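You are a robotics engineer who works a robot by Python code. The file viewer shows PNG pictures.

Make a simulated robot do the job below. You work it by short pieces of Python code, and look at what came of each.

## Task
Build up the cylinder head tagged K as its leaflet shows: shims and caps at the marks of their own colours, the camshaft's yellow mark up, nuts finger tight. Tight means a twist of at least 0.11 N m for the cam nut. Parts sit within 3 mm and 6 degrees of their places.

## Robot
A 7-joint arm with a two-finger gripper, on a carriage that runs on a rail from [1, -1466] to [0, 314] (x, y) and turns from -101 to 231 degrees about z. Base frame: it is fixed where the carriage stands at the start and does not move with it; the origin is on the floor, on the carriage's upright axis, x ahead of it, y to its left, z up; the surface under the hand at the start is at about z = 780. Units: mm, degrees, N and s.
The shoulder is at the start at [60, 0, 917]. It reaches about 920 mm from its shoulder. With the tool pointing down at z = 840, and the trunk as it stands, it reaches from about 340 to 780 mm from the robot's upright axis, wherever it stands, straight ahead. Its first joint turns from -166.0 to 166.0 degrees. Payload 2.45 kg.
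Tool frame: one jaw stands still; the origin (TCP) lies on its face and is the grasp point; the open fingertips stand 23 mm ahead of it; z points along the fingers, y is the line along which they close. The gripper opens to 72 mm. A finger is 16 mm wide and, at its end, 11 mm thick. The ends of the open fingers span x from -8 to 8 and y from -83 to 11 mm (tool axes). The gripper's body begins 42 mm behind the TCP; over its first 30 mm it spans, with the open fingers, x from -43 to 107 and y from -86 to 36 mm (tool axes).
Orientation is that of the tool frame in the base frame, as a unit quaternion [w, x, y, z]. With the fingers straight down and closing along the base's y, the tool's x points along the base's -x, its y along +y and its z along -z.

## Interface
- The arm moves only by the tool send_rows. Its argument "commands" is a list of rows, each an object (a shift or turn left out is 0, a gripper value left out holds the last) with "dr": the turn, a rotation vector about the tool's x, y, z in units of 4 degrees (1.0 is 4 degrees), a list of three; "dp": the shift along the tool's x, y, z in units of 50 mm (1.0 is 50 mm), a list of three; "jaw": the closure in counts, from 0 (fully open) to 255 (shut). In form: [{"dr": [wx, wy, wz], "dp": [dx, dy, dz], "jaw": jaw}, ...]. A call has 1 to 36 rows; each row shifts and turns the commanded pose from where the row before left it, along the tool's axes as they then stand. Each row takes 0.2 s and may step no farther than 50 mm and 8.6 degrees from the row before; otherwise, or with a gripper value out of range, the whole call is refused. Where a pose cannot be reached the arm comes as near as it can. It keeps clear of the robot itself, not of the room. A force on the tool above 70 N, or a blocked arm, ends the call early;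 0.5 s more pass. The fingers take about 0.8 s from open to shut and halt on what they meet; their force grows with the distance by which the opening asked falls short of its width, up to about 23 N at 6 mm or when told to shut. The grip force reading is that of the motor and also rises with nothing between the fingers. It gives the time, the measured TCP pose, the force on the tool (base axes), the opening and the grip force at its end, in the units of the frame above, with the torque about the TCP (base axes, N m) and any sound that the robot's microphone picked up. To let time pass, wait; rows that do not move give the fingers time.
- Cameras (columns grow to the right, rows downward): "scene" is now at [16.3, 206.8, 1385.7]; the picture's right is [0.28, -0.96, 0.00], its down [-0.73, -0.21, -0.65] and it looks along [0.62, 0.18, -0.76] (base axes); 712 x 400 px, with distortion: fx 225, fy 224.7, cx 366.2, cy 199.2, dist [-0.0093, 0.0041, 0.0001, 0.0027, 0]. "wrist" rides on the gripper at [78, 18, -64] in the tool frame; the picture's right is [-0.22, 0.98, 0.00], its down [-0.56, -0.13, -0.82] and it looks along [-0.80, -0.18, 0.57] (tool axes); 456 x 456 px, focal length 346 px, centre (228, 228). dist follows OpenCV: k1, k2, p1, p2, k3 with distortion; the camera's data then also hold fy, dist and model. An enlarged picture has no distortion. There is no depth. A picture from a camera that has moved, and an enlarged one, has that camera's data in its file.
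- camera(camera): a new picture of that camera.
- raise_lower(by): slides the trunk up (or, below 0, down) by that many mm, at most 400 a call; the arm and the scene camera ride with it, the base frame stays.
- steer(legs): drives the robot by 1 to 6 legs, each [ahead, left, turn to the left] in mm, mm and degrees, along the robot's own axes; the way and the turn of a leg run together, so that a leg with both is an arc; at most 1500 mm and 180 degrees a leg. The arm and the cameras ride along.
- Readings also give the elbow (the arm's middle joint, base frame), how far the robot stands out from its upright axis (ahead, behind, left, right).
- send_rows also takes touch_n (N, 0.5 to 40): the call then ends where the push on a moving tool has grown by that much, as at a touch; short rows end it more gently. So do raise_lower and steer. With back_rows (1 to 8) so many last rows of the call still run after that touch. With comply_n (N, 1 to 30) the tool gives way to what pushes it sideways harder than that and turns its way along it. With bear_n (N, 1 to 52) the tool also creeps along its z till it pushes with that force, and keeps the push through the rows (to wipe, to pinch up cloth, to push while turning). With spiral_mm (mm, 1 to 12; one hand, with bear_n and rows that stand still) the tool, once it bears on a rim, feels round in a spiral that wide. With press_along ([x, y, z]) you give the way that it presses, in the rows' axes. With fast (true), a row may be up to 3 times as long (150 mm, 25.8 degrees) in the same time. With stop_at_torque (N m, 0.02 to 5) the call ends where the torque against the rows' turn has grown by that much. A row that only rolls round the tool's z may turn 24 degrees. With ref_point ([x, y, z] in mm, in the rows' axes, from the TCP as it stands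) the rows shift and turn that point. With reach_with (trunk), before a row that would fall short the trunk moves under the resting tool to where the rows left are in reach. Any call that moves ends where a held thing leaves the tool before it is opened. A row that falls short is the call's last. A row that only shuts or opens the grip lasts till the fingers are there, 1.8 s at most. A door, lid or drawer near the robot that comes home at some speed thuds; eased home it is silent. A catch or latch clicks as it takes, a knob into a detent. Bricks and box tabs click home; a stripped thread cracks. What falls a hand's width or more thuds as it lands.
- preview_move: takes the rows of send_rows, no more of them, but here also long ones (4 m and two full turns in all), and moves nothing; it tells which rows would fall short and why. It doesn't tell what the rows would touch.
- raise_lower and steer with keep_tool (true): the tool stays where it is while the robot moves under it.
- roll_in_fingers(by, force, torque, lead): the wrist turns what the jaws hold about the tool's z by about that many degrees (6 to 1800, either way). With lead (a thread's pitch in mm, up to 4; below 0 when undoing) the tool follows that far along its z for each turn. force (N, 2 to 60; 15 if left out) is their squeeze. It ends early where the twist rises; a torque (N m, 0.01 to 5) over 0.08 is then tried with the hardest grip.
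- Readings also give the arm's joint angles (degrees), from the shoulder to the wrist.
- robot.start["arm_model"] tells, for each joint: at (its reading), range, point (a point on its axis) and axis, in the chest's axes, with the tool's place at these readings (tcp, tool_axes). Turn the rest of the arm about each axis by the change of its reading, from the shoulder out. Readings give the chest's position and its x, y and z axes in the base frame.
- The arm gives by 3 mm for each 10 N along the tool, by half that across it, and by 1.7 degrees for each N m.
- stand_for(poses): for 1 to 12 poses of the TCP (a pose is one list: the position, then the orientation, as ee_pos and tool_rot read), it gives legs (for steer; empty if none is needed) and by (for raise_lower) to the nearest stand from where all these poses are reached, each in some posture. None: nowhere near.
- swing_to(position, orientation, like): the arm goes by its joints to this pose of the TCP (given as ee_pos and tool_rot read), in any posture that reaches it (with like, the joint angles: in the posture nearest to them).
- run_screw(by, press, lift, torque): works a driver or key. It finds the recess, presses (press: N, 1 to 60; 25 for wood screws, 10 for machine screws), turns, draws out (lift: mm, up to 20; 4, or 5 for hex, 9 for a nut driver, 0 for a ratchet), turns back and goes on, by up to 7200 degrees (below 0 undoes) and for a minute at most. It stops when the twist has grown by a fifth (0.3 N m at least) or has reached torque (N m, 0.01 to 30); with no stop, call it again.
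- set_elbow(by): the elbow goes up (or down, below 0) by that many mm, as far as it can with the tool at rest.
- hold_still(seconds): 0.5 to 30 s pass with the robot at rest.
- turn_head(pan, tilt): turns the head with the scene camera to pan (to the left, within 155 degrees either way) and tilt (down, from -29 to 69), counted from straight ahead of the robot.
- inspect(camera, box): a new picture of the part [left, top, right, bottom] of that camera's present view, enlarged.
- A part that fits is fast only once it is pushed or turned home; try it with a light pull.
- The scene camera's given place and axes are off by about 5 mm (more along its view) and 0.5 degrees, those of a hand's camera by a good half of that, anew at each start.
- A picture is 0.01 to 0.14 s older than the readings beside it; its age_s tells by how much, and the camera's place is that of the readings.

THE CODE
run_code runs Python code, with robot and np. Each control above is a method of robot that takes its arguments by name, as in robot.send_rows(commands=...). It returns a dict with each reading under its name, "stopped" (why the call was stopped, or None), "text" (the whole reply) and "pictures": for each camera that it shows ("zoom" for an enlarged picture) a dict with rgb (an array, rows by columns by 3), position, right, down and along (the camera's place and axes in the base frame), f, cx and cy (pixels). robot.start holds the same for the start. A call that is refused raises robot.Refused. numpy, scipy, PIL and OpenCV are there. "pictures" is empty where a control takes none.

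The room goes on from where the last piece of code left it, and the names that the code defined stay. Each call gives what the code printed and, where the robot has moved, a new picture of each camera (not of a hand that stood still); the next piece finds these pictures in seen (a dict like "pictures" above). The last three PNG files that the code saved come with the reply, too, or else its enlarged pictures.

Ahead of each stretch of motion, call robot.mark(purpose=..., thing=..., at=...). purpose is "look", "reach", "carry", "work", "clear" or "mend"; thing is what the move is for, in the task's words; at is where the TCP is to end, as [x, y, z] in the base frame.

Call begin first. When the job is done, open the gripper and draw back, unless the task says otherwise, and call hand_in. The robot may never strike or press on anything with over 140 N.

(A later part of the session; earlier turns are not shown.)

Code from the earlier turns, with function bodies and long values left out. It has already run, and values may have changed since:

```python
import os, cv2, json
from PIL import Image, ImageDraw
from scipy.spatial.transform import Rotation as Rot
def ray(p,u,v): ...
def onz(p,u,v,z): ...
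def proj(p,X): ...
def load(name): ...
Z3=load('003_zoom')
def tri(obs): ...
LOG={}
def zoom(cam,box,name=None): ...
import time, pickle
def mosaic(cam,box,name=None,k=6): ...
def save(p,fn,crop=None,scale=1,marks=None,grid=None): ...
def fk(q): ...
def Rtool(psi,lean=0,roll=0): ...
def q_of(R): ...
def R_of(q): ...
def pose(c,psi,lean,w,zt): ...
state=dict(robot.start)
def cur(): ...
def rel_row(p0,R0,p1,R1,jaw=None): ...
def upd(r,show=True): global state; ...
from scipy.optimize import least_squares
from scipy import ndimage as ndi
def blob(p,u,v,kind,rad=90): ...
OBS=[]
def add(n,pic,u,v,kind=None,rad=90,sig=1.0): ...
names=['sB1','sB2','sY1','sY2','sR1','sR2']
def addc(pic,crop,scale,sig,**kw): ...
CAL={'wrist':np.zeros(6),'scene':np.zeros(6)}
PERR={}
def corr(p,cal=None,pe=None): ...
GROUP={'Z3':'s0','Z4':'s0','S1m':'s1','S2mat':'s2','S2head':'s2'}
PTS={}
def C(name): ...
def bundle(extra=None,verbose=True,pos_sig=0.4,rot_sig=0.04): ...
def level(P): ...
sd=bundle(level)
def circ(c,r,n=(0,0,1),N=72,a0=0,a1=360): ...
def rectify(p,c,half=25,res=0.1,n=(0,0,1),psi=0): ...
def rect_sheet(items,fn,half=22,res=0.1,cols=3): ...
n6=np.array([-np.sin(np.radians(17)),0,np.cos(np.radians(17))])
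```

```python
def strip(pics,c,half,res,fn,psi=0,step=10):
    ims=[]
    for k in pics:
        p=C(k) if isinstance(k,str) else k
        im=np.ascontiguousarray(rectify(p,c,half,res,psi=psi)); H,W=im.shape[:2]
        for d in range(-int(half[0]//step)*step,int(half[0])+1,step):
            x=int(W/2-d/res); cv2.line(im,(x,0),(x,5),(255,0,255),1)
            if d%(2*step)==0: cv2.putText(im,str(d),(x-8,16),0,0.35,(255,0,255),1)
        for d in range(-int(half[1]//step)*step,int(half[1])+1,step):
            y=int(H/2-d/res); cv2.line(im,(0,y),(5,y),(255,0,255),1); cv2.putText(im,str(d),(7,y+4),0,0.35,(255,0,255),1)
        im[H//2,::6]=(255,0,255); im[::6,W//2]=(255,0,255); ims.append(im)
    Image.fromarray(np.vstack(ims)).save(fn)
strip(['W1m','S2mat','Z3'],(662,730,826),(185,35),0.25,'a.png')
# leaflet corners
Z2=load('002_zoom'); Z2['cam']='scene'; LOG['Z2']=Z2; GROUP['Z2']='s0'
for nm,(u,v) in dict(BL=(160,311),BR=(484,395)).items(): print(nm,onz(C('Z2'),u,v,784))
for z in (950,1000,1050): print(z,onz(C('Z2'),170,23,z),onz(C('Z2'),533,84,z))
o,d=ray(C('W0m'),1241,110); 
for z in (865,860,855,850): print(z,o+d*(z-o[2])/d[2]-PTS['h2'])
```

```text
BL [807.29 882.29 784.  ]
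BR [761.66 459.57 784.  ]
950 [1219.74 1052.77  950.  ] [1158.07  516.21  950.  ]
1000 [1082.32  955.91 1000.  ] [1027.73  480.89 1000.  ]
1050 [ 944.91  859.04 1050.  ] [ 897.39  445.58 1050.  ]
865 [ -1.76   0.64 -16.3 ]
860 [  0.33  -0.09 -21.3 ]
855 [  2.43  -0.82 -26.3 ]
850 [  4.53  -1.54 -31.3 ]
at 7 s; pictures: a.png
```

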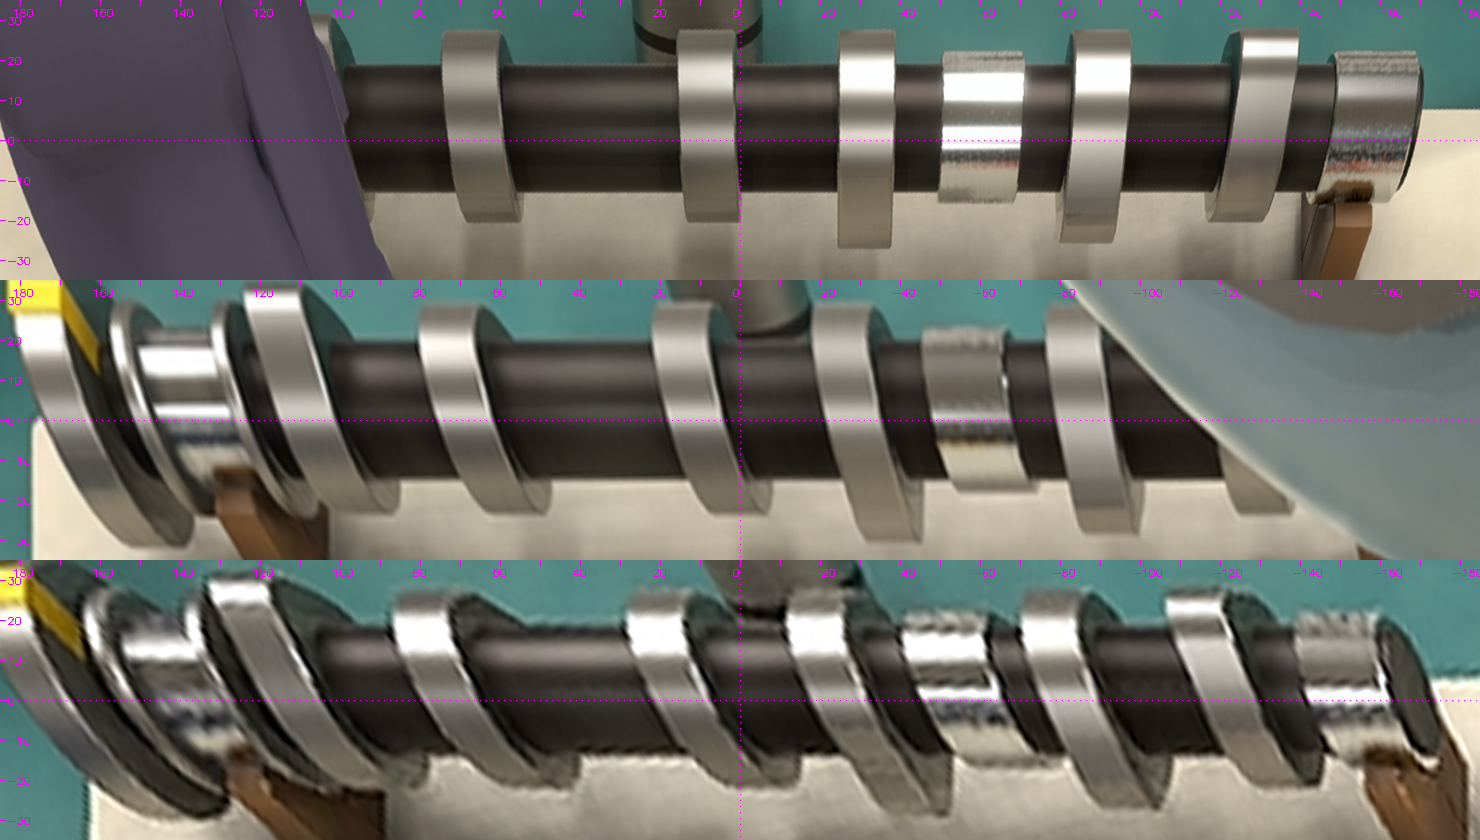

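```python
from scipy.spatial.transform import Slerp
def jaw_for(gap): return int(np.clip(round(255*(1-gap/72.1)),0,255))
def plan(wps,vp=46.,vr=8.0,acc=0.35,start=None):
    """wps: (p, R or None, gap-count or None, blend radius); returns rows and poses"""
    p0,R0=start or cur()
    P=[p0]+[np.array(w[0],float) for w in wps]; Rs=[R0]+[w[1] for w in wps]; n=len(P)
    seg=[np.linalg.norm(P[i+1]-P[i]) for i in range(n-1)]; cum=np.concatenate([[0],np.cumsum(np.maximum(seg,1e-3))])
    ki=[i for i in range(n) if Rs[i] is not None]
    if ki[-1]!=n-1: Rs[n-1]=Rs[ki[-1]]; ki.append(n-1)
    sl=Slerp(cum[ki],Rot.concatenate([Rs[i] for i in ki]))
    S=np.unique(np.concatenate([np.linspace(cum[i],cum[i+1],150) for i in range(n-1)])); S=np.clip(S,0,cum[-1])
    X=np.stack([np.interp(S,cum,[p[k] for p in P]) for k in range(3)],1)
    for i in range(1,n-1):
        b=wps[i-1][3] if len(wps[i-1])>3 else 0
        if b>0:
            b0=min(b,seg[i-1]*(1 if i==1 else .5)); b1=min(b,seg[i]*(1 if i==n-2 else .5))
            A=P[i]+(P[i-1]-P[i])/seg[i-1]*b0; B=P[i]+(P[i+1]-P[i])/seg[i]*b1
            m=(S>=cum[i]-b0)&(S<=cum[i]+b1); t=((S[m]-cum[i]+b0)/(b0+b1))[:,None]
            X[m]=(1-t)**2*A+2*t*(1-t)*P[i]+t**2*B
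    RR=sl(S); dp=np.linalg.norm(np.diff(X,axis=0),axis=1); dr=np.degrees((RR[:-1].inv()*RR[1:]).magnitude())
    m=np.concatenate([[0],np.cumsum(np.maximum(np.maximum(dp/vp,dr/vr),1e-9))]); L=m[-1]; mid=(m[1:]+m[:-1])/2
    v=np.minimum(1,np.minimum(np.sqrt(2*acc*(mid+.02)),np.sqrt(2*acc*(L-mid+.02))))
    T=np.concatenate([[0],np.cumsum(np.diff(m)/v)]); N=max(1,int(np.ceil(T[-1]-1e-6)))
    s=np.clip(np.interp(np.linspace(0,T[-1],N+1)[1:],T,S),0,cum[-1]); s[-1]=cum[-1]
    rows=[];poses=[];pp,Rp=p0,R0
    for si in s:
        p=np.array([np.interp(si,S,X[:,k]) for k in range(3)]); R=sl(si)
        i=int(np.clip(np.searchsorted(cum,si-1e-6)-1,0,n-2)); j=wps[i][2] if len(wps[i])>2 else None
        rows.append(rel_row(pp,Rp,p,R,j)); poses.append((p,R)); pp,Rp=p,R
    return rows,poses
def check(rows):
    out=[]
    for i in range(0,1):
        out.append(robot.preview_move(commands=rows[:36])['text'])
    return out
def go(wps,purpose=None,thing=None,vp=46.,vr=8.0,acc=0.35,extra=None,show=True,**kw):
    rows,poses=plan(wps,vp,vr,acc)
    if extra: rows=rows+extra
    assert len(rows)<=36,len(rows)
    t=robot.preview_move(commands=rows)['text']
    if 'every row is in reach' not in t: raise RuntimeError(t)
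    if purpose: robot.mark(purpose=purpose,thing=thing,at=[round(float(v),1) for v in poses[-1][0]])
    r=upd(robot.send_rows(commands=rows,**kw),show)
    p,R=cur()
    if show: print('   rows',len(rows),'err',p-poses[-1][0],'rot err',np.degrees((R*poses[-1][1].inv()).as_rotvec()))
    return r
def tcp_for(c,R,w,g=0,depth=0):
    """TCP so that the point c lies on the middle of a thing of width w, g off the fixed jaw, depth behind the fingertips"""
    return np.array(c,float)+R.apply([0,w/2+g,-23+depth])
PSI=72.87; RH=Rtool(PSI); U=np.array([np.cos(np.radians(PSI)),np.sin(np.radians(PSI)),0]); V=np.array([U[1],-U[0],0]); ZZ=np.array([0,0,1.])
b=PTS['b2']; hov=tcp_for(b,RH,35,3,-40)
print(hov)
go([(hov+[-10,-5,70],RH,jaw_for(46),60),(hov,RH,jaw_for(46))],'reach','bucket')
```

```text
[570.54 763.73 880.37]
t 9.3 tcp [570.4, 765.6, 881.2] q [0.002, -0.594, 0.804, 0.001] F [-0.2, 0.2, 0.1] T [0.02, 0.04, -0.04] gap 45.9 grip 0.0 stop None j [-1.8, 54.8, 17.8, 54.1, -40.3, 86.6, -51.0]
    ["joints allow a turn about the tool's z of: [300.0, -130.0]"]
   rows 11 err [-0.14  1.87  0.83] rot err [ 0.23 -0.12  0.04]
at 9 s; pictures: scene, wrist
```

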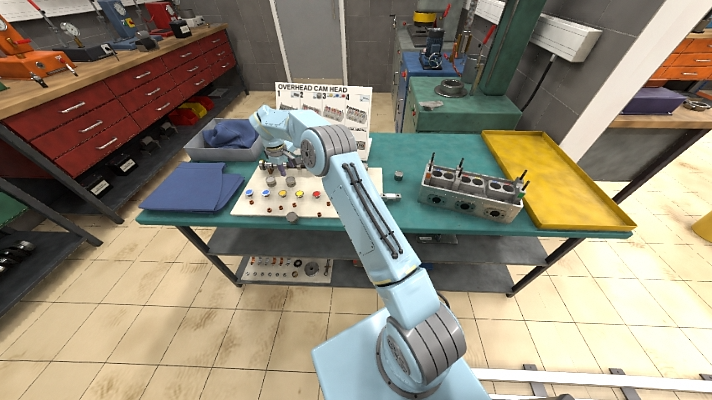

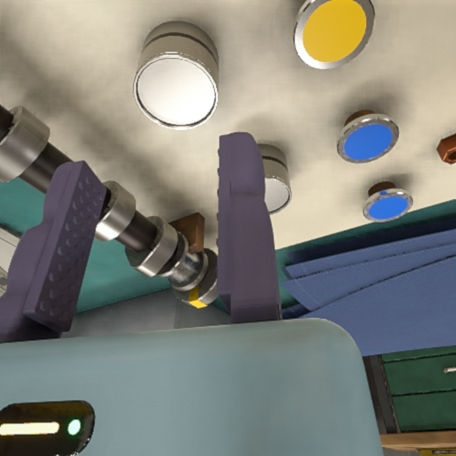

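```python
def shot(name,box=(0,0,456,330),k=3):
    w=mosaic('wrist',list(box),name,k=k); w['tcp'],w['R']=cur(); return w
w=shot('W2',k=4); print(w['rgb'].shape)
def fitdisc(p,c,kind,r,n=(0,0,1),res=0.1):
    """centre of a coloured/dark disc in the plane through c"""
    im=rectify(p,c,r+4,res,n).astype(np.float32); R,G,B=im[...,0],im[...,1],im[...,2]
    f={'r':R-(G+B)/2,'b':B-(R+G)/2,'y':(R+G)/2-B,'d':-(R+G+B)/3}[kind]; m=f.shape[0]//2
    return im,f
def edgefit(p,c,r,feat='g',sign=0,n=(0,0,1),band=1.5,arc=(0,360),fixr=False,iters=3,ret=False):
    """fit a circle to radial edges round c in the plane (c,n). sign +1: feature rises outward"""
    c=np.array(c,float); n=np.array(n,float)/np.linalg.norm(n); e1=np.array([1.,0,0]); e1=e1-n*(e1@n); e1/=np.linalg.norm(e1); e2=np.cross(n,e1)
    im=p['rgb'].astype(np.float32); R,G,B=im[...,0],im[...,1],im[...,2]
    f={'r':R-(G+B)/2,'b':B-(R+G)/2,'y':(R+G)/2-B,'g':(R+G+B)/3}[feat]
    th=np.radians(np.arange(arc[0],arc[1],2.)); D=np.outer(np.cos(th),e1)+np.outer(np.sin(th),e2)
    for it in range(iters):
        bd=band if it==0 else min(band,0.7); rr=np.arange(r-bd,r+bd,0.03)
        uv=proj(p,(c+rr[None,:,None]*D[:,None,:]).reshape(-1,3)).reshape(len(th),len(rr),2).astype(np.float32)-.5
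        ok=(uv[...,0].min(1)>2)&(uv[...,1].min(1)>2)&(uv[...,0].max(1)<f.shape[1]-3)&(uv[...,1].max(1)<f.shape[0]-3)
        g=ndi.gaussian_filter1d(cv2.remap(f,uv[...,0],uv[...,1],cv2.INTER_LINEAR),3,axis=1,order=1)
        g=np.abs(g) if sign==0 else g*sign
        k=g.argmax(1); st=g.max(1); ok&=st>0.25*np.median(st[ok]); re=rr[k]
        xy=np.stack([re*np.cos(th),re*np.sin(th)],1)[ok]
        s=least_squares(lambda x:np.hypot(*(xy-x[:2]).T)-(r if fixr else x[2]),[0,0,r],loss='cauchy',f_scale=0.1)
        c=c+s.x[0]*e1+s.x[1]*e2; r=r if fixr else s.x[2]
    return c,round(float(r),2),round(float((np.abs(s.fun)<0.2).sum()/len(th)),2)
def addX(n,pic,X,sig):
    u,v=proj(C(pic),X)[0]; add(n,pic,u,v,sig=sig)
for pic,ns in (('W1m',names),('W2',['sY1','sB2','sB1'])):
    for n in ns:
        c,r,q=edgefit(C(pic),PTS[n],12,n[1].lower(),-1,band=3); print(pic,n,c-PTS[n],r,q); addX(n,pic,c,0.7)
save(w,'a.png',scale=0.8,grid=100)
rect_sheet([(C('W2'),PTS['b2'],[17.5]),(C('W2'),PTS['sY1'],[15.5])],'b.png',res=0.06,cols=2)
```

```text
(1321, 1825, 3)
W1m sB1 [0.26 0.03 0.  ] 11.88 1.0
W1m sB2 [0.28 0.08 0.  ] 11.97 1.0
W1m sY1 [0.31 0.08 0.  ] 11.98 1.0
W1m sY2 [0.29 0.02 0.  ] 11.88 1.0
W1m sR1 [0.33 0.19 0.  ] 11.85 1.0
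W1m sR2 [0.36 0.06 0.  ] 11.96 1.0
W2 sY1 [0.49 1.4  0.  ] 11.93 0.85
W2 sB2 [0.64 1.47 0.  ] 11.97 1.0
W2 sB1 [0.81 1.48 0.  ] 11.96 1.0
at 9 s; pictures: a.png, b.png
```

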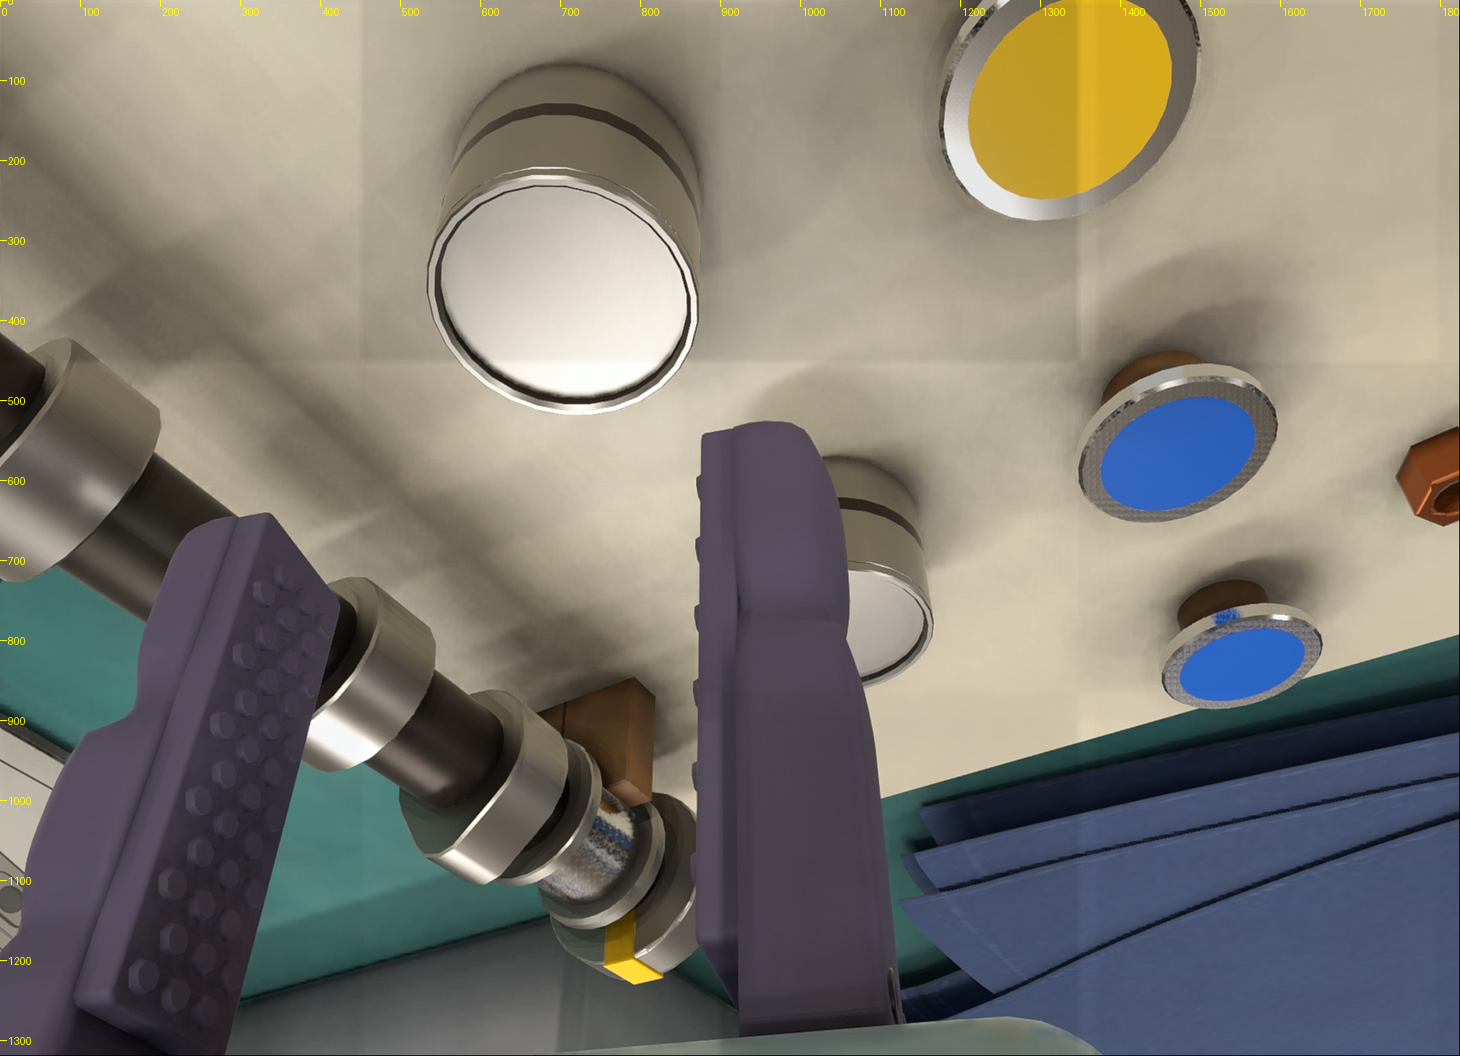

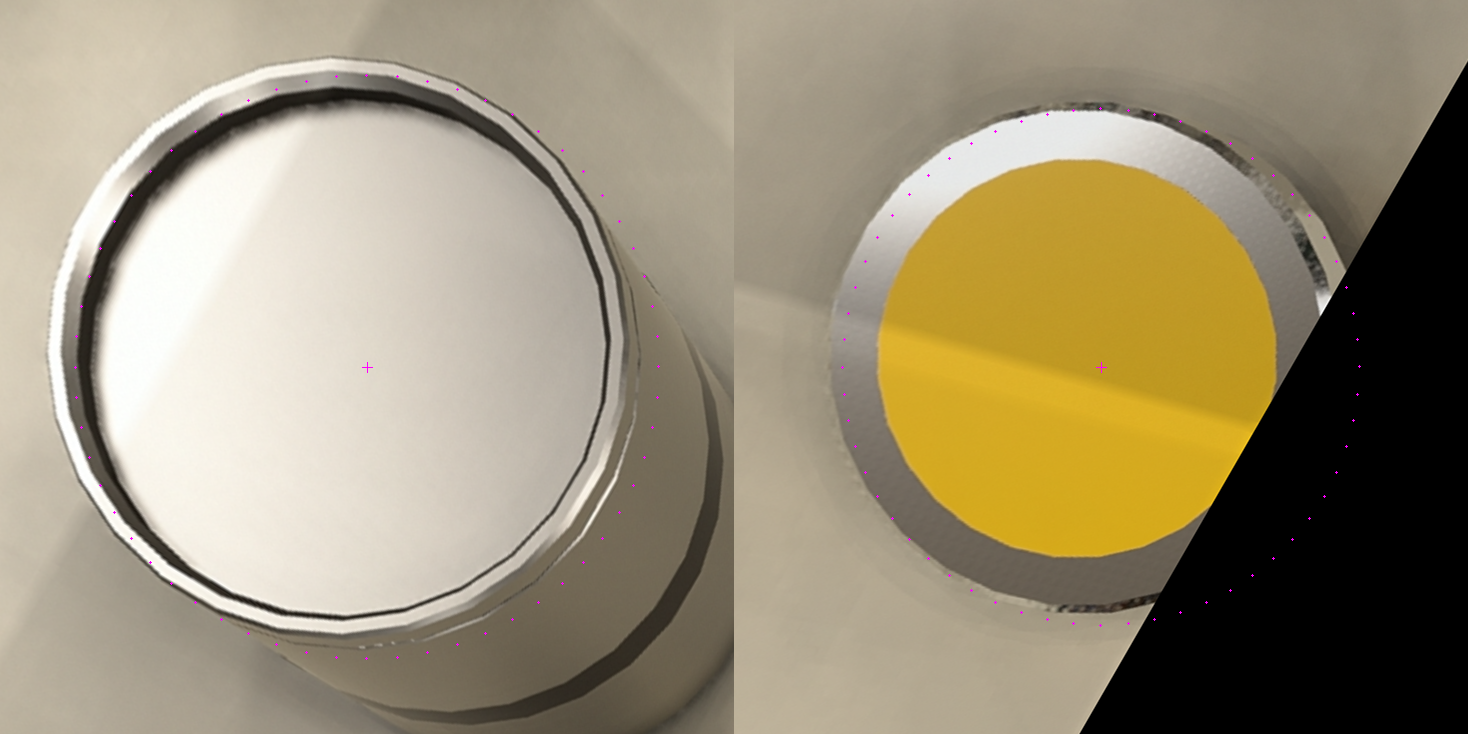

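```python
from scipy.optimize import minimize
def ringfit(p,c,rlo,rhi,n=(0,0,1),search=2.5,res=0.06,arc=(0,360)):
    """centre at which the edges between rlo and rhi are most nearly concentric"""
    n=np.array(n,float)/np.linalg.norm(n); e1=np.array([1.,0,0]); e1=e1-n*(e1@n); e1/=np.linalg.norm(e1); e2=np.cross(n,e1)
    half=rhi+search+1.5
    im=rectify(p,c,half,res,n).astype(np.float32).mean(2); valid=ndi.binary_erosion(im>0,iterations=4); im=cv2.GaussianBlur(im,(0,0),1.3)
    gy,gx=np.gradient(im); gx*=valid; gy*=valid; m=(im.shape[0]-1)/2
    th=np.radians(np.arange(arc[0],arc[1],2.)); cs,sn=np.cos(th)[:,None],np.sin(th)[:,None]; rr=np.arange(rlo,rhi,res)[None,:]
    def prof(x):
        X=(m-(x[1]+rr*sn)/res).astype(np.float32); Y=(m-(x[0]+rr*cs)/res).astype(np.float32)
        g=np.abs(cv2.remap(gx,X,Y,cv2.INTER_LINEAR)*sn+cv2.remap(gy,X,Y,cv2.INTER_LINEAR)*cs)
        return np.tanh(g/4).mean(0)
    sc=lambda x:-(prof(x)**6).sum()
    g=np.arange(-search,search+.01,0.12); best=min(((sc((a,b)),a,b) for a in g for b in g))
    s=minimize(sc,best[1:],method='Nelder-Mead',options=dict(xatol=.01,initial_simplex=np.array(best[1:])+np.array([[0,0],[.08,0],[0,.08]])))
    pr=prof(s.x); return np.array(c)+s.x[0]*e1+s.x[1]*e2, round(float(rr[0,pr.argmax()]),2), round(float(pr.max()),2)
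for pic in ('S2mat','Z3'):
    for n in names:
        c,r,q=edgefit(C(pic),PTS[n],12,n[1].lower(),-1,band=3); addX(n,pic,c,0.4)
for pic,n in (('W2','b2'),('W1m','b2'),('W0m','b5'),('S1m','b5'),('S2mat','b2'),('S2mat','b1')):
    c,r,q=ringfit(C(pic),PTS[n],16.3,17.8); print(pic,n,c-PTS[n],r,q)
    if pic[0]=='W': addX(n,pic,c,1.2)
for pic,ns in (('W0m',['h1','h2','h3','h4']),('S2head',['h1','h2','h4','h5','h6']),('Z4',['h1','h3','h4','h5','h6']),('S1m',['h1','h3','h4'])):
    for n in ns:
        c,r,q=edgefit(C(pic),PTS[n],17.7,'g',+1,band=1.8); print(pic,n,c-PTS[n],r,q); addX(n,pic,c,0.7 if pic[0]=='W' else .4)
sd=bundle(level)
for n in ('b1','b2','b5','h1','h5','sY1','Of'): print(n,PTS[n],sd[n])
```

```text
W2 b2 [1.26 1.87 0.  ] 17.2 0.98
W1m b2 [ 0.08 -0.01  0.  ] 16.48 0.82
W0m b5 [1.67 0.25 0.  ] 17.08 1.0
S1m b5 [-0.16  0.01  0.  ] 16.54 0.9
S2mat b2 [ 0.07 -0.15  0.  ] 16.66 0.58
S2mat b1 [-0.02  0.28  0.  ] 16.42 0.73
W0m h1 [0.62 0.06 0.  ] 17.64 0.83
W0m h2 [ 0.54 -0.1   0.  ] 17.65 1.0
W0m h3 [0.64 0.   0.  ] 17.65 0.86
W0m h4 [0.6  0.06 0.  ] 17.65 0.88
S2head h1 [-0.15  0.28  0.  ] 17.66 0.67
S2head h2 [-0.26  0.1   0.  ] 17.67 0.84
S2head h4 [-0.24  0.27  0.  ] 17.66 0.84
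S2head h5 [-0.45  0.12  0.  ] 17.67 0.84
S2head h6 [-0.47  0.14  0.  ] 17.67 0.77
Z4 h1 [-0.07 -0.13  0.  ] 17.56 0.52
Z4 h3 [-0.1  -0.24  0.  ] 17.6 0.52
Z4 h4 [-0.11 -0.11  0.  ] 17.62 0.71
Z4 h5 [-0.24 -0.25  0.  ] 17.63 0.69
Z4 h6 [-0.19 -0.24  0.  ] 17.66 0.72
S1m h1 [-0.01 -0.09  0.  ] 17.71 0.73
S1m h3 [-0.04 -0.37  0.  ] 17.68 0.72
S1m h4 [-0.18 -0.33  0.  ] 17.73 0.91
wrist [ 0.17 -0.69 -1.3  -0.13  0.23  0.35] +- [1.12 1.65 1.44 0.14 0.09 0.09]
scene [-0.47 -3.89  2.85 -0.24  0.22  0.12] +- [1.11 1.87 1.6  0.12 0.09 0.09]
S1m rms 0.67 [-0.07  0.11  0.2   0.03 -0.07 -0.04] []
S2head rms 0.26 [-0.02 -0.05 -0.02 -0.02  0.   -0.  ] []
S2mat rms 0.24 [-0.02 -0.05 -0.02 -0.02  0.   -0.  ] []
W0m rms 0.28 [ 0.03 -0.05 -0.04 -0.    0.   -0.01] []
W1m rms 0.87 [-0.05  0.06  0.07  0.01 -0.    0.01] []
W2 rms 0.28 [-0.01 -0.05 -0.03  0.    0.   -0.  ] []
Z3 rms 0.55 [ 0.19  0.09 -0.17 -0.05  0.02  0.05] [('b4', [-0.1, 3.5])]
Z4 rms 0.29 [ 0.19  0.09 -0.17 -0.05  0.02  0.05] []
b1 [587.8  836.1  818.78] [2.34 2.04 2.92]
b2 [590.08 758.65 818.7 ] [1.01 1.29 2.36]
b5 [652.95 333.66 807.74] [1.71 1.37 2.77]
h1 [568.42 211.63 881.15] [1.09 1.18 2.25]
h5 [511.82  28.69 881.12] [1.21 1.16 2.25]
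sY1 [526.32 772.73 806.95] [0.99 1.11 2.18]
Of [603.36 230.82 943.37] [1.19 1.22 2.24]
at 9 s; pictures: none, as the robot has not moved
```

```python
w=C('W2'); p,R=LOG['W2']['tcp'],LOG['W2']['R']; g=45.9
T=np.array([[8,0,23],[-8,0,23],[8,11,23],[8,-g,23],[-8,-g,23],[8,-g-11,23],[8,0,0],[8,-g,0],[-8,-g,0]])
mk=proj(w,p+R.apply(T)); print(mk)
b=PTS['b2']
mk2=np.vstack([proj(w,circ(b-[0,0,h],17.5,a0=170,a1=330,N=30)) for h in (26,28)])
save(w,'a.png',crop=[150,40,1150,900],scale=1.4,marks=np.vstack([mk,mk2]))
```

```text
[[ 884.56  556.08]
 [ 926.77  692.64]
 [1020.26  531.22]
 [ 365.9   651.11]
 [ 455.96  770.06]
 [ 251.89  671.99]
 [ 883.6   774.89]
 [ 300.4   865.07]
 [ 407.55  974.12]]
at 9 s; pictures: a.png
```

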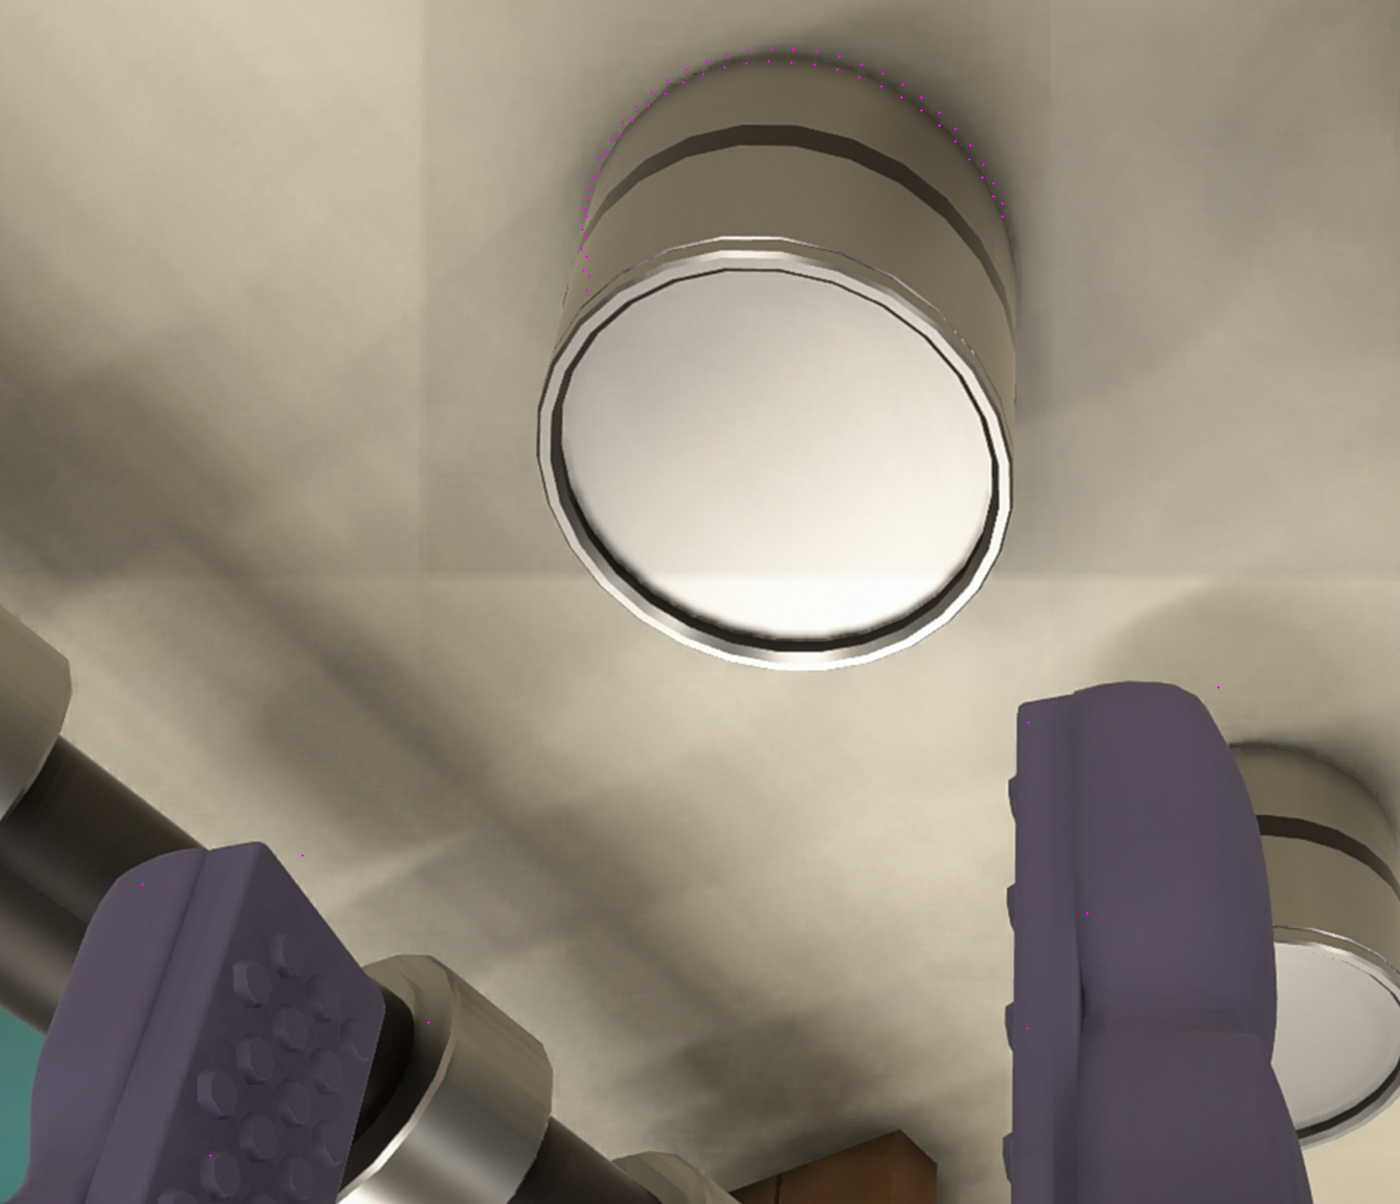

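```python
LOG['W0f']['tcp']=np.array(robot.start['ee_pos']); LOG['W0f']['R']=R_of(robot.start['tool_rot'])
FING=[('W2',(8,.9,23),150+1018/1.4,40+703/1.4,6),('W2',(8,-46.8,23),150+262/1.4,40+840/1.4,6),('W2',(-8,-46.8,23),150+388/1.4,40+1005/1.4,6),
      ('W0f',(8,.9,23),657*2,75*2,9),('W0f',(8,-73,23),55*2,185*2,9),('W0f',(-8,-73,23),138*2,268*2,9)]
def bundle(extra=None,verbose=True,pos_sig=0.4,rot_sig=0.04):
    from collections import Counter
    cnt=Counter(o[0] for o in OBS); pn=[n for n in cnt if cnt[n]>1]; ob=[o for o in OBS if o[0] in pn]
    pics=sorted({o[1] for o in ob}); gs=sorted({GROUP.get(k,k) for k in pics})
    X0=[tri([(C(o[1]),o[2],o[3]) for o in ob if o[0]==n])[0] for n in pn]
    x0=np.concatenate([CAL['wrist'],CAL['scene']]+[PERR.get(g,np.zeros(6)) for g in gs]+X0)
    idx={k:(np.array([pn.index(o[0]) for o in ob if o[1]==k]),np.array([[o[2],o[3]] for o in ob if o[1]==k]),np.array([o[4] for o in ob if o[1]==k])) for k in pics}
    def un(x): return {'wrist':x[:6],'scene':x[6:12]},dict(zip(gs,x[12:12+6*len(gs)].reshape(-1,6))),x[12+6*len(gs):].reshape(-1,3)
    def fres(cal): return np.concatenate([(proj(corr(LOG[k],cal),LOG[k]['tcp']+LOG[k]['R'].apply(t))[0]-[u,v])/s for k,t,u,v,s in FING])
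    def res(x,det=False):
        cal,pe,X=un(x); out=[];D={}
        for k in pics:
            i,uv,sg=idx[k]; e=proj(corr(LOG[k],cal,pe[GROUP.get(k,k)]),X[i])-uv; out.append((e/sg[:,None]).ravel()); D[k]=(i,e,sg)
        out+= [cal['wrist']/np.array([2,2,2.5,.3,.3,.3]),cal['scene']/np.array([4,4,6,.5,.5,.5]),fres(cal)]
        for g in gs: out.append(pe[g]/(np.array([.7]*3+[.1]*3) if g[0]=='s' else np.array([pos_sig]*3+[rot_sig]*3)))
        if extra: out.append(np.array(extra(dict(zip(pn,X)))))
        return D if det else np.concatenate(out)
    s=least_squares(res,x0,loss='soft_l1',f_scale=2)
    cal,pe,X=un(s.x); CAL.update({k:v.copy() for k,v in cal.items()}); PERR.update(pe); PTS.update(dict(zip(pn,X)))
    cov=np.linalg.pinv(s.jac.T@s.jac); sd=np.sqrt(np.diag(cov))
    if verbose:
        print('wrist',cal['wrist'],'+-',sd[:6]); print('scene',cal['scene'],'+-',sd[6:12]); print('fing',fres(cal))
        for k,(i,e,sg) in res(s.x,True).items():
            print(k,'rms %.2f'%np.sqrt((e**2).mean()),pe[GROUP.get(k,k)],[(pn[a],np.round(b,1).tolist()) for a,b,c in zip(i,e,sg) if np.linalg.norm(b)>3*c])
    return dict(zip(pn,sd[12+6*len(gs):].reshape(-1,3)))
sd=bundle(level)
for n in ('b1','b2','b5','h1','h5','sY1','Of'): print(n,PTS[n],sd[n])
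```

```text
wrist [ 0.94  0.21 -1.8  -0.09  0.22  0.33] +- [0.46 0.35 0.74 0.1  0.08 0.07]
scene [-0.91 -4.59  2.18 -0.25  0.21  0.09] +- [0.94 1.4  0.92 0.12 0.09 0.08]
fing [ 1.49  0.47  2.13  0.62  2.31  0.84 -2.96 -0.53 -1.6  -0.7  -1.01 -0.63]
S1m rms 0.67 [-0.08  0.12  0.24  0.03 -0.07 -0.04] []
S2head rms 0.25 [-0.03 -0.05 -0.06 -0.02  0.01 -0.  ] []
S2mat rms 0.24 [-0.03 -0.05 -0.06 -0.02  0.01 -0.  ] []
W0m rms 0.28 [-0.01 -0.08 -0.07 -0.    0.01 -0.01] []
W1m rms 0.89 [-0.05  0.01  0.04  0.   -0.    0.01] []
W2 rms 0.29 [ 0.03  0.01  0.03  0.01  0.   -0.  ] []
Z3 rms 0.55 [ 0.21  0.11 -0.15 -0.04  0.02  0.05] [('b4', [-0.1, 3.5])]
Z4 rms 0.29 [ 0.21  0.11 -0.15 -0.04  0.02  0.05] []
b1 [587.18 836.53 819.73] [2.21 1.75 2.15]
b2 [589.55 759.14 819.62] [0.81 0.65 1.23]
b5 [652.67 334.27 808.68] [1.65 0.8  1.91]
h1 [568.34 212.27 882.03] [0.93 0.57 1.07]
h5 [511.86  29.29 882.01] [0.97 0.78 1.08]
sY1 [525.74 773.16 807.94] [0.68 0.52 0.94]
Of [603.32 231.49 944.21] [1.   0.57 1.03]
at 9 s; pictures: none, as the robot has not moved
```

```python
LOG['W0m']['R']=R_of(robot.start['tool_rot']); LOG['W1m']['R']=R_of([0,-0.26,0.966,0])
for k in ('W0m','W1m','W2'):
    w=LOG[k]; A=np.stack([w['right'],w['down'],w['along']],1)
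    print(k,w['R'].inv().apply(w['position']-w['tcp']), np.round(w['R'].inv().as_matrix()@A,4).T.tolist())
for i in range(4):
    r=robot.camera(camera='wrist'); p=r['pictures']['wrist']; print(p['position'],np.round(p['along'],4).tolist())
print(state['text']); print(open('now.json').read()[:1500])
```

```text
W0m [ 78.6  19.5 -64.6] [[-0.2178, 0.976, -0.0003], [-0.5594, -0.125, -0.8194], [-0.7998, -0.1783, 0.5732]]
W1m [ 78.13  17.59 -63.5 ] [[-0.2154, 0.9765, 0.0014], [-0.5597, -0.1224, -0.8196], [-0.8002, -0.1773, 0.5729]]
W2 [ 78.93  17.35 -63.76] [[-0.2198, 0.9755, -0.001], [-0.5606, -0.1272, -0.8183], [-0.7984, -0.1793, 0.5748]]
[530.5 695.  944.6] [0.4071, 0.7128, -0.5711]
[530.5 695.  944.6] [0.4071, 0.7128, -0.5711]
[530.5 695.  944.6] [0.4071, 0.7128, -0.5711]
[530.5 695.  944.6] [0.4071, 0.7128, -0.5711]
clock: 9.3
ee_pos: [570.4, 765.6, 881.2]
tool_rot: [0.002, -0.594, 0.804, 0.001]
force: [-0.2, 0.2, 0.1]
wrist_torque: [0.02, 0.04, -0.04]
finger_gap: 45.9
grip_force: 0.0
joint angles: [-1.8, 54.8, 17.8, 54.1, -40.3, 86.6, -51.0]
elbow: [343.4, 538.0, 1118.0]
joints allow a turn about the tool's z of: [300.0, -130.0]
trunk travel left (down, up): [-400.0, 190.0]
robot x, y, heading: [-0.3, 314.0, 30.2]
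stands out: [791.0, 1103.0, 248.0, 1776.0]
chest position: [-0.7, 309.1, 917.3]
chest axes: [[0.864, 0.5036, 0.0001], [-0.5036, 0.864, 0.0], [-0.0001, 0.0, 1.0]]
head pan, tilt: [-28.0, 45.9]
{"scene": "pics/118_scene", "wrist": "pics/118_wrist"}
at 9 s; pictures: none, as the robot has not moved
```

```python
MS=[]
def note_mount(w,p,R):
    A=np.stack([w['right'],w['down'],w['along']],1); MS.append((R.inv().apply(w['position']-p),R.inv()*Rot.from_matrix(A)))
for k in ('W0m','W1m','W2'): note_mount(LOG[k],LOG[k]['tcp'],LOG[k]['R'])
MP=np.array([78.3,18.0,-64.0]); MA=Rot.concatenate([m[1] for m in MS]).mean()
def toolpose(name):
    w=LOG[name] if isinstance(name,str) else name
    q=corr(w,{'wrist':np.zeros(6)},PERR.get(name) if isinstance(name,str) else None)
    R=Rot.from_matrix(np.stack([q['right'],q['down'],q['along']],1))*MA.inv()
    return q['position']-R.apply(MP),R
for k in ('W0f','W0m','W1m','W2'):
    LOG[k]['tcp'],LOG[k]['R']=toolpose(LOG[k])
sd=bundle(level,pos_sig=0.5,rot_sig=0.08)
def shot(name,box=(0,0,456,330),k=3):
    w=mosaic('wrist',list(box),name,k=k); note_mount(w,*cur()); w['ee']=cur(); w['tcp'],w['R']=toolpose(w); return w
def go(wps,purpose=None,thing=None,vp=46.,vr=8.0,acc=0.35,extra=None,show=True,start=None,**kw):
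    rows,poses=plan(wps,vp,vr,acc,start)
    if extra: rows=rows+extra
    assert len(rows)<=36,len(rows)
    t=robot.preview_move(commands=rows)['text']
    if 'every row is in reach' not in t: raise RuntimeError(t)
    if purpose: robot.mark(purpose=purpose,thing=thing,at=[round(float(v),1) for v in poses[-1][0]])
    r=upd(robot.send_rows(commands=rows,**kw),show)
    p,R=cur()
    if show:
        print('   rows',len(rows),'err',p-poses[-1][0],'rot err',np.degrees((R*poses[-1][1].inv()).as_rotvec()),end=' ')
        if 'wrist' in r['pictures']:
            w=dict(r['pictures']['wrist'],cam='wrist'); p,R=toolpose(w); print('| by cam',p-poses[-1][0],np.degrees((R*poses[-1][1].inv()).as_rotvec()),end='')
        print()
    return r
b,_,_=ringfit(C('W2'),PTS['b2'],16.3,17.8); print(b,PTS['b2'],toolpose('W2')[0])
go([(tcp_for(b,RH,35,3,-4),RH,None,5),(tcp_for(b,RH,35,0.7,11),RH,None)],'reach','bucket',start=toolpose('W2'),vp=25,extra=[{'jaw':255}])
```

```text
wrist [ 0.82 -0.24 -1.28 -0.08  0.24  0.33] +- [0.36 0.37 0.67 0.12 0.1  0.09]
scene [-0.82 -4.19  2.56 -0.25  0.2   0.09] +- [0.97 1.43 0.99 0.12 0.09 0.08]
fing [-0.09 -0.29 -0.05 -0.21  0.39  0.22  0.1   0.07 -0.32  0.08  0.32  0.27]
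S1m rms 0.67 [-0.08  0.11  0.22  0.03 -0.07 -0.04] []
S2head rms 0.25 [-0.06 -0.03 -0.04 -0.02  0.01 -0.  ] []
S2mat rms 0.24 [-0.06 -0.03 -0.04 -0.02  0.01 -0.  ] []
W0m rms 0.28 [ 0.03 -0.05 -0.06 -0.01  0.01 -0.02] []
W1m rms 0.88 [-0.12 -0.02  0.09  0.01 -0.    0.02] []
W2 rms 0.28 [ 0.04 -0.01 -0.04  0.02  0.02 -0.01] []
Z3 rms 0.55 [ 0.22  0.09 -0.16 -0.04  0.02  0.05] [('b4', [-0.1, 3.5])]
Z4 rms 0.29 [ 0.22  0.09 -0.16 -0.04  0.02  0.05] []
[589.77 759.34 818.8 ] [589.73 759.27 818.8 ] [570.92 764.68 880.82]
t 11.1 tcp [571.3, 764.3, 830.1] q [-0.002, -0.593, 0.805, -0.003] F [0.0, -0.4, 0.3] T [0.0, -0.01, -0.03] gap 34.3 grip 22.6 stop None j [-1.6, 57.6, 17.6, 57.3, -39.0, 79.8, -47.5]
    ["joints allow a turn about the tool's z of: [300.0, -130.0]"]
   rows 6 err [-1.07 -0.4  -0.7 ] rot err [-0.41 -0.02 -0.12]
at 11 s; pictures: scene, wrist
```

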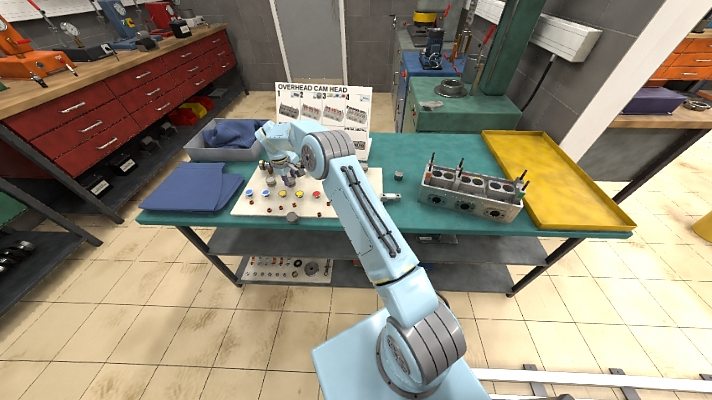

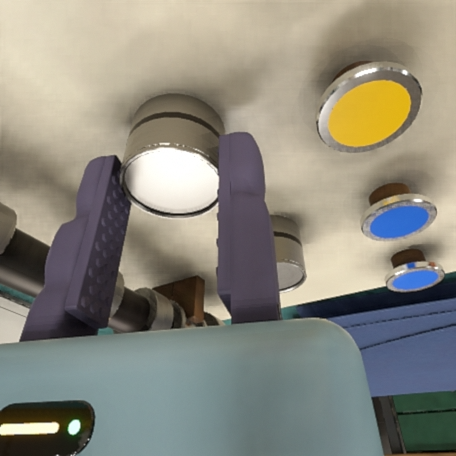

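```python
w=shot('W3',(60,0,456,300),k=4); print(MS[-1][0]); p,R=toolpose('W3'); print(p, np.degrees((R*RH.inv()).as_rotvec()))
for n in ['sY1','sB2','sB1']:
    c,r,q=edgefit(C('W3'),PTS[n],12,n[1].lower(),-1,band=3); print(n,c-PTS[n],r,q); addX(n,'W3',c,0.7)
for dz in (-1,0,1):
    c,r,q=ringfit(C('W3'),PTS['b2']+[0,0,dz],16.3,17.8); print(dz,c,r,q,R.inv().apply(c-p))
c,r,q=ringfit(C('W3'),PTS['b2'],16.3,17.8)
rect_sheet([(C('W3'),c,[17.2]),(C('W2'),b,[17.2])],'a.png',res=0.06,cols=2)
```

```text
[ 79.    16.81 -63.51]
[572.27 763.29 829.66] [-0.4  -0.07 -0.11]
sY1 [ 0.44 -1.46  0.  ] 11.76 1.0
sB2 [ 0.43 -2.32  0.  ] 11.78 1.0
sB1 [ 0.45 -3.12  0.  ] 11.8 0.99
-1 [588.89 759.38 817.8 ] 16.36 0.74 [ -1.26 -16.99  11.9 ]
0 [587.95 758.14 818.8 ] 16.6 0.73 [  0.21 -16.46  10.91]
1 [587.2  757.29 819.8 ] 16.36 0.74 [  1.24 -16.     9.91]
at 11 s; pictures: a.png
```

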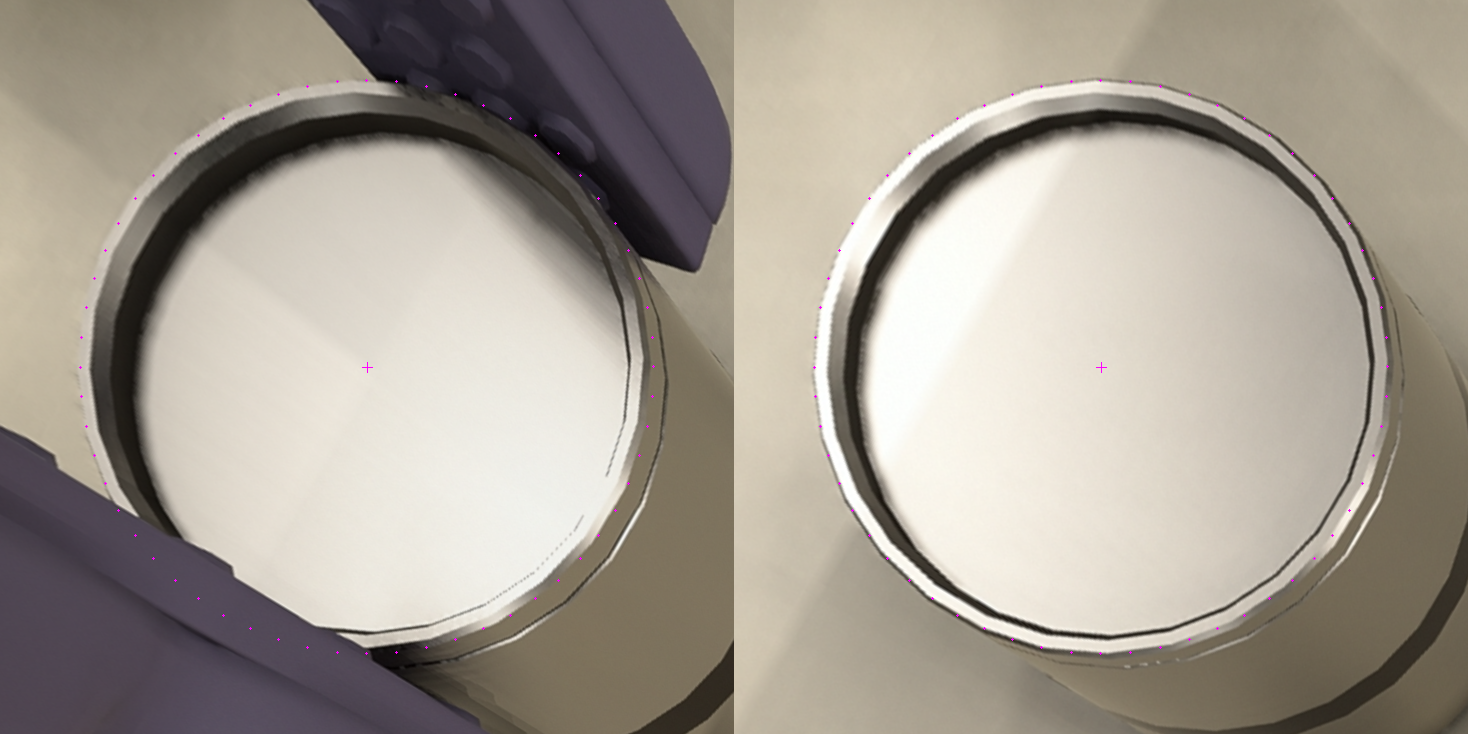

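```python
def toolcam(name):
    """the picture with the camera expressed in the tool frame"""
    w=dict(LOG[name]); A=MA.as_matrix(); w.update(position=MP,right=A[:,0],down=A[:,1],along=A[:,2]); return corr(w)
def basis(n):
    n=np.array(n,float)/np.linalg.norm(n); e1=np.array([1.,0,0]); e1=e1-n*(e1@n); e1/=np.linalg.norm(e1); return e1,np.cross(n,e1),n
def grads(p,s,feat='g'):
    im=p['rgb'].astype(np.float32); R,G,B=im[...,0],im[...,1],im[...,2]
    f={'r':R-(G+B)/2,'b':B-(R+G)/2,'y':(R+G)/2-B,'g':(R+G+B)/3}[feat]
    gy,gx=np.gradient(cv2.GaussianBlur(f,(0,0),s)); return gx*s,gy*s
def ring_score(p,G,c,n,rings,N=120,sat=6):
    e1,e2,n=basis(n); t=np.linspace(0,2*np.pi,N,endpoint=False); D=np.outer(np.cos(t),e1)+np.outer(np.sin(t),e2); out=[]
    for r,d in rings:
        uv=proj(p,c+r*D-d*n); T=np.roll(uv,-1,0)-np.roll(uv,1,0); T/=np.linalg.norm(T,axis=1)[:,None]
        gx=ndi.map_coordinates(G[0],(uv[:,::-1]-.5).T,order=1); gy=ndi.map_coordinates(G[1],(uv[:,::-1]-.5).T,order=1)
        out.append(np.tanh(np.abs(gx*T[:,1]-gy*T[:,0])/sat).mean())
    return np.array(out)
w=C('W2'); G=grads(w,1.0)
print([(round(r,2),round(float(ring_score(w,G,b,(0,0,1),[(r,0)])[0]),2)) for r in np.arange(16.2,17.6,.05)])
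best=sorted([(-float(ring_score(w,G,b,(0,0,1),[(r,d)])[0]),round(r,2),round(d,2)) for r in np.arange(15.3,16.3,.05) for d in np.arange(0.2,3,.1)])[:5]; print(best)
```

```text
[(np.float64(16.2), 0.9), (np.float64(16.25), 0.89), (np.float64(16.3), 0.94), (np.float64(16.35), 0.97), (np.float64(16.4), 0.97), (np.float64(16.45), 0.97), (np.float64(16.5), 0.97), (np.float64(16.55), 0.95), (np.float64(16.6), 0.82), (np.float64(16.65), 0.56), (np.float64(16.7), 0.27), (np.float64(16.75), 0.16), (np.float64(16.8), 0.3), (np.float64(16.85), 0.54), (np.float64(16.9), 0.75), (np.float64(16.95), 0.89), (np.float64(17.0), 0.95), (np.float64(17.05), 0.97), (np.float64(17.1), 0.98), (np.float64(17.15), 0.98), (np.float64(17.2), 0.94), (np.float64(17.25), 0.84), (np.float64(17.3), 0.71), (np.float64(17.35), 0.66), (np.float64(17.4), 0.66), (np.float64(17.45), 0.65), (np.float64(17.5), 0.61), (np.float64(17.55), 0.54), (np.float64(17.6), 0.44)]
[(-0.9854370713000378, np.float64(15.6), np.float64(1.7)), (-0.9773237742039759, np.float64(15.8), np.float64(0.6)), (-0.9763969387061157, np.float64(15.8), np.float64(0.7)), (-0.9745705973833723, np.float64(15.75), np.float64(0.6)), (-0.9737599178924227, np.float64(15.75), np.float64(0.5))]
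at 11 s; pictures: none, as the robot has not moved
```

```python
from scipy.optimize import differential_evolution
BR=[(17.1,0),(16.43,0),(15.75,0.6)]
def fit_rings(p,c,n,rings,dxy=3,dz=3,tilt=0,s=1.0,sat=12,feat='g',seed=0):
    G=grads(p,s,feat); G2=grads(p,s*2.2,feat); e1,e2,n=basis(n); c=np.array(c,float)
    v=c-p['position']; v=v/abs(v@n)
    def un(x): return c+x[0]*e1+x[1]*e2+x[2]*v, n+np.tan(np.radians(x[3]))*e1+np.tan(np.radians(x[4]))*e2
    f=lambda x:-(ring_score(p,G,*un(x),rings,N=96,sat=sat).mean()+0.3*ring_score(p,G2,*un(x),rings,N=48,sat=sat).mean())
    bd=[(-dxy,dxy)]*2+[(-dz-1e-6,dz+1e-6)]+[(-tilt-1e-6,tilt+1e-6)]*2
    r=differential_evolution(f,bd,seed=seed,popsize=14,maxiter=70,tol=1e-3,polish=False)
    r=minimize(f,r.x,method='Nelder-Mead',bounds=bd,options=dict(xatol=.005,fatol=1e-5))
    cc,nn=un(r.x); return cc,nn/np.linalg.norm(nn),ring_score(p,G,cc,nn,rings,sat=sat)
def show_rings(p,c,n,rings,fn,pad=40,scale=2):
    mk=np.vstack([proj(p,circ(c-d*np.array(n),r,n,N=48)) for r,d in rings]); lo=mk.min(0)-pad; hi=mk.max(0)+pad
    save(p,fn,crop=[lo[0],lo[1],hi[0],hi[1]],scale=scale,marks=mk)
t0=time.time(); tc=toolcam('W3')
print(fit_rings(tc,(0,-17.2,12),(0,0,-1),BR),time.time()-t0)
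c,n,q=fit_rings(tc,(0,-17.2,12),(0,0,-1),BR,tilt=4); print(c,np.degrees(n[:2]),q)
show_rings(tc,c,n,BR,'a.png')
print(fit_rings(C('W2'),b,(0,0,1),BR), b)
```

```text
(array([ -0.87, -16.77,  11.54]), array([-0.,  0., -1.]), array([0.53, 0.61, 0.64])) 3.1121246814727783
[ -2.76 -18.1   13.98] [2.79 1.23] [0.49 0.53 0.55]
(array([589.74, 759.32, 818.81]), array([-0., -0.,  1.]), array([0.92, 0.95, 0.93])) [589.77 759.34 818.8 ]
at 11 s; pictures: a.png
```

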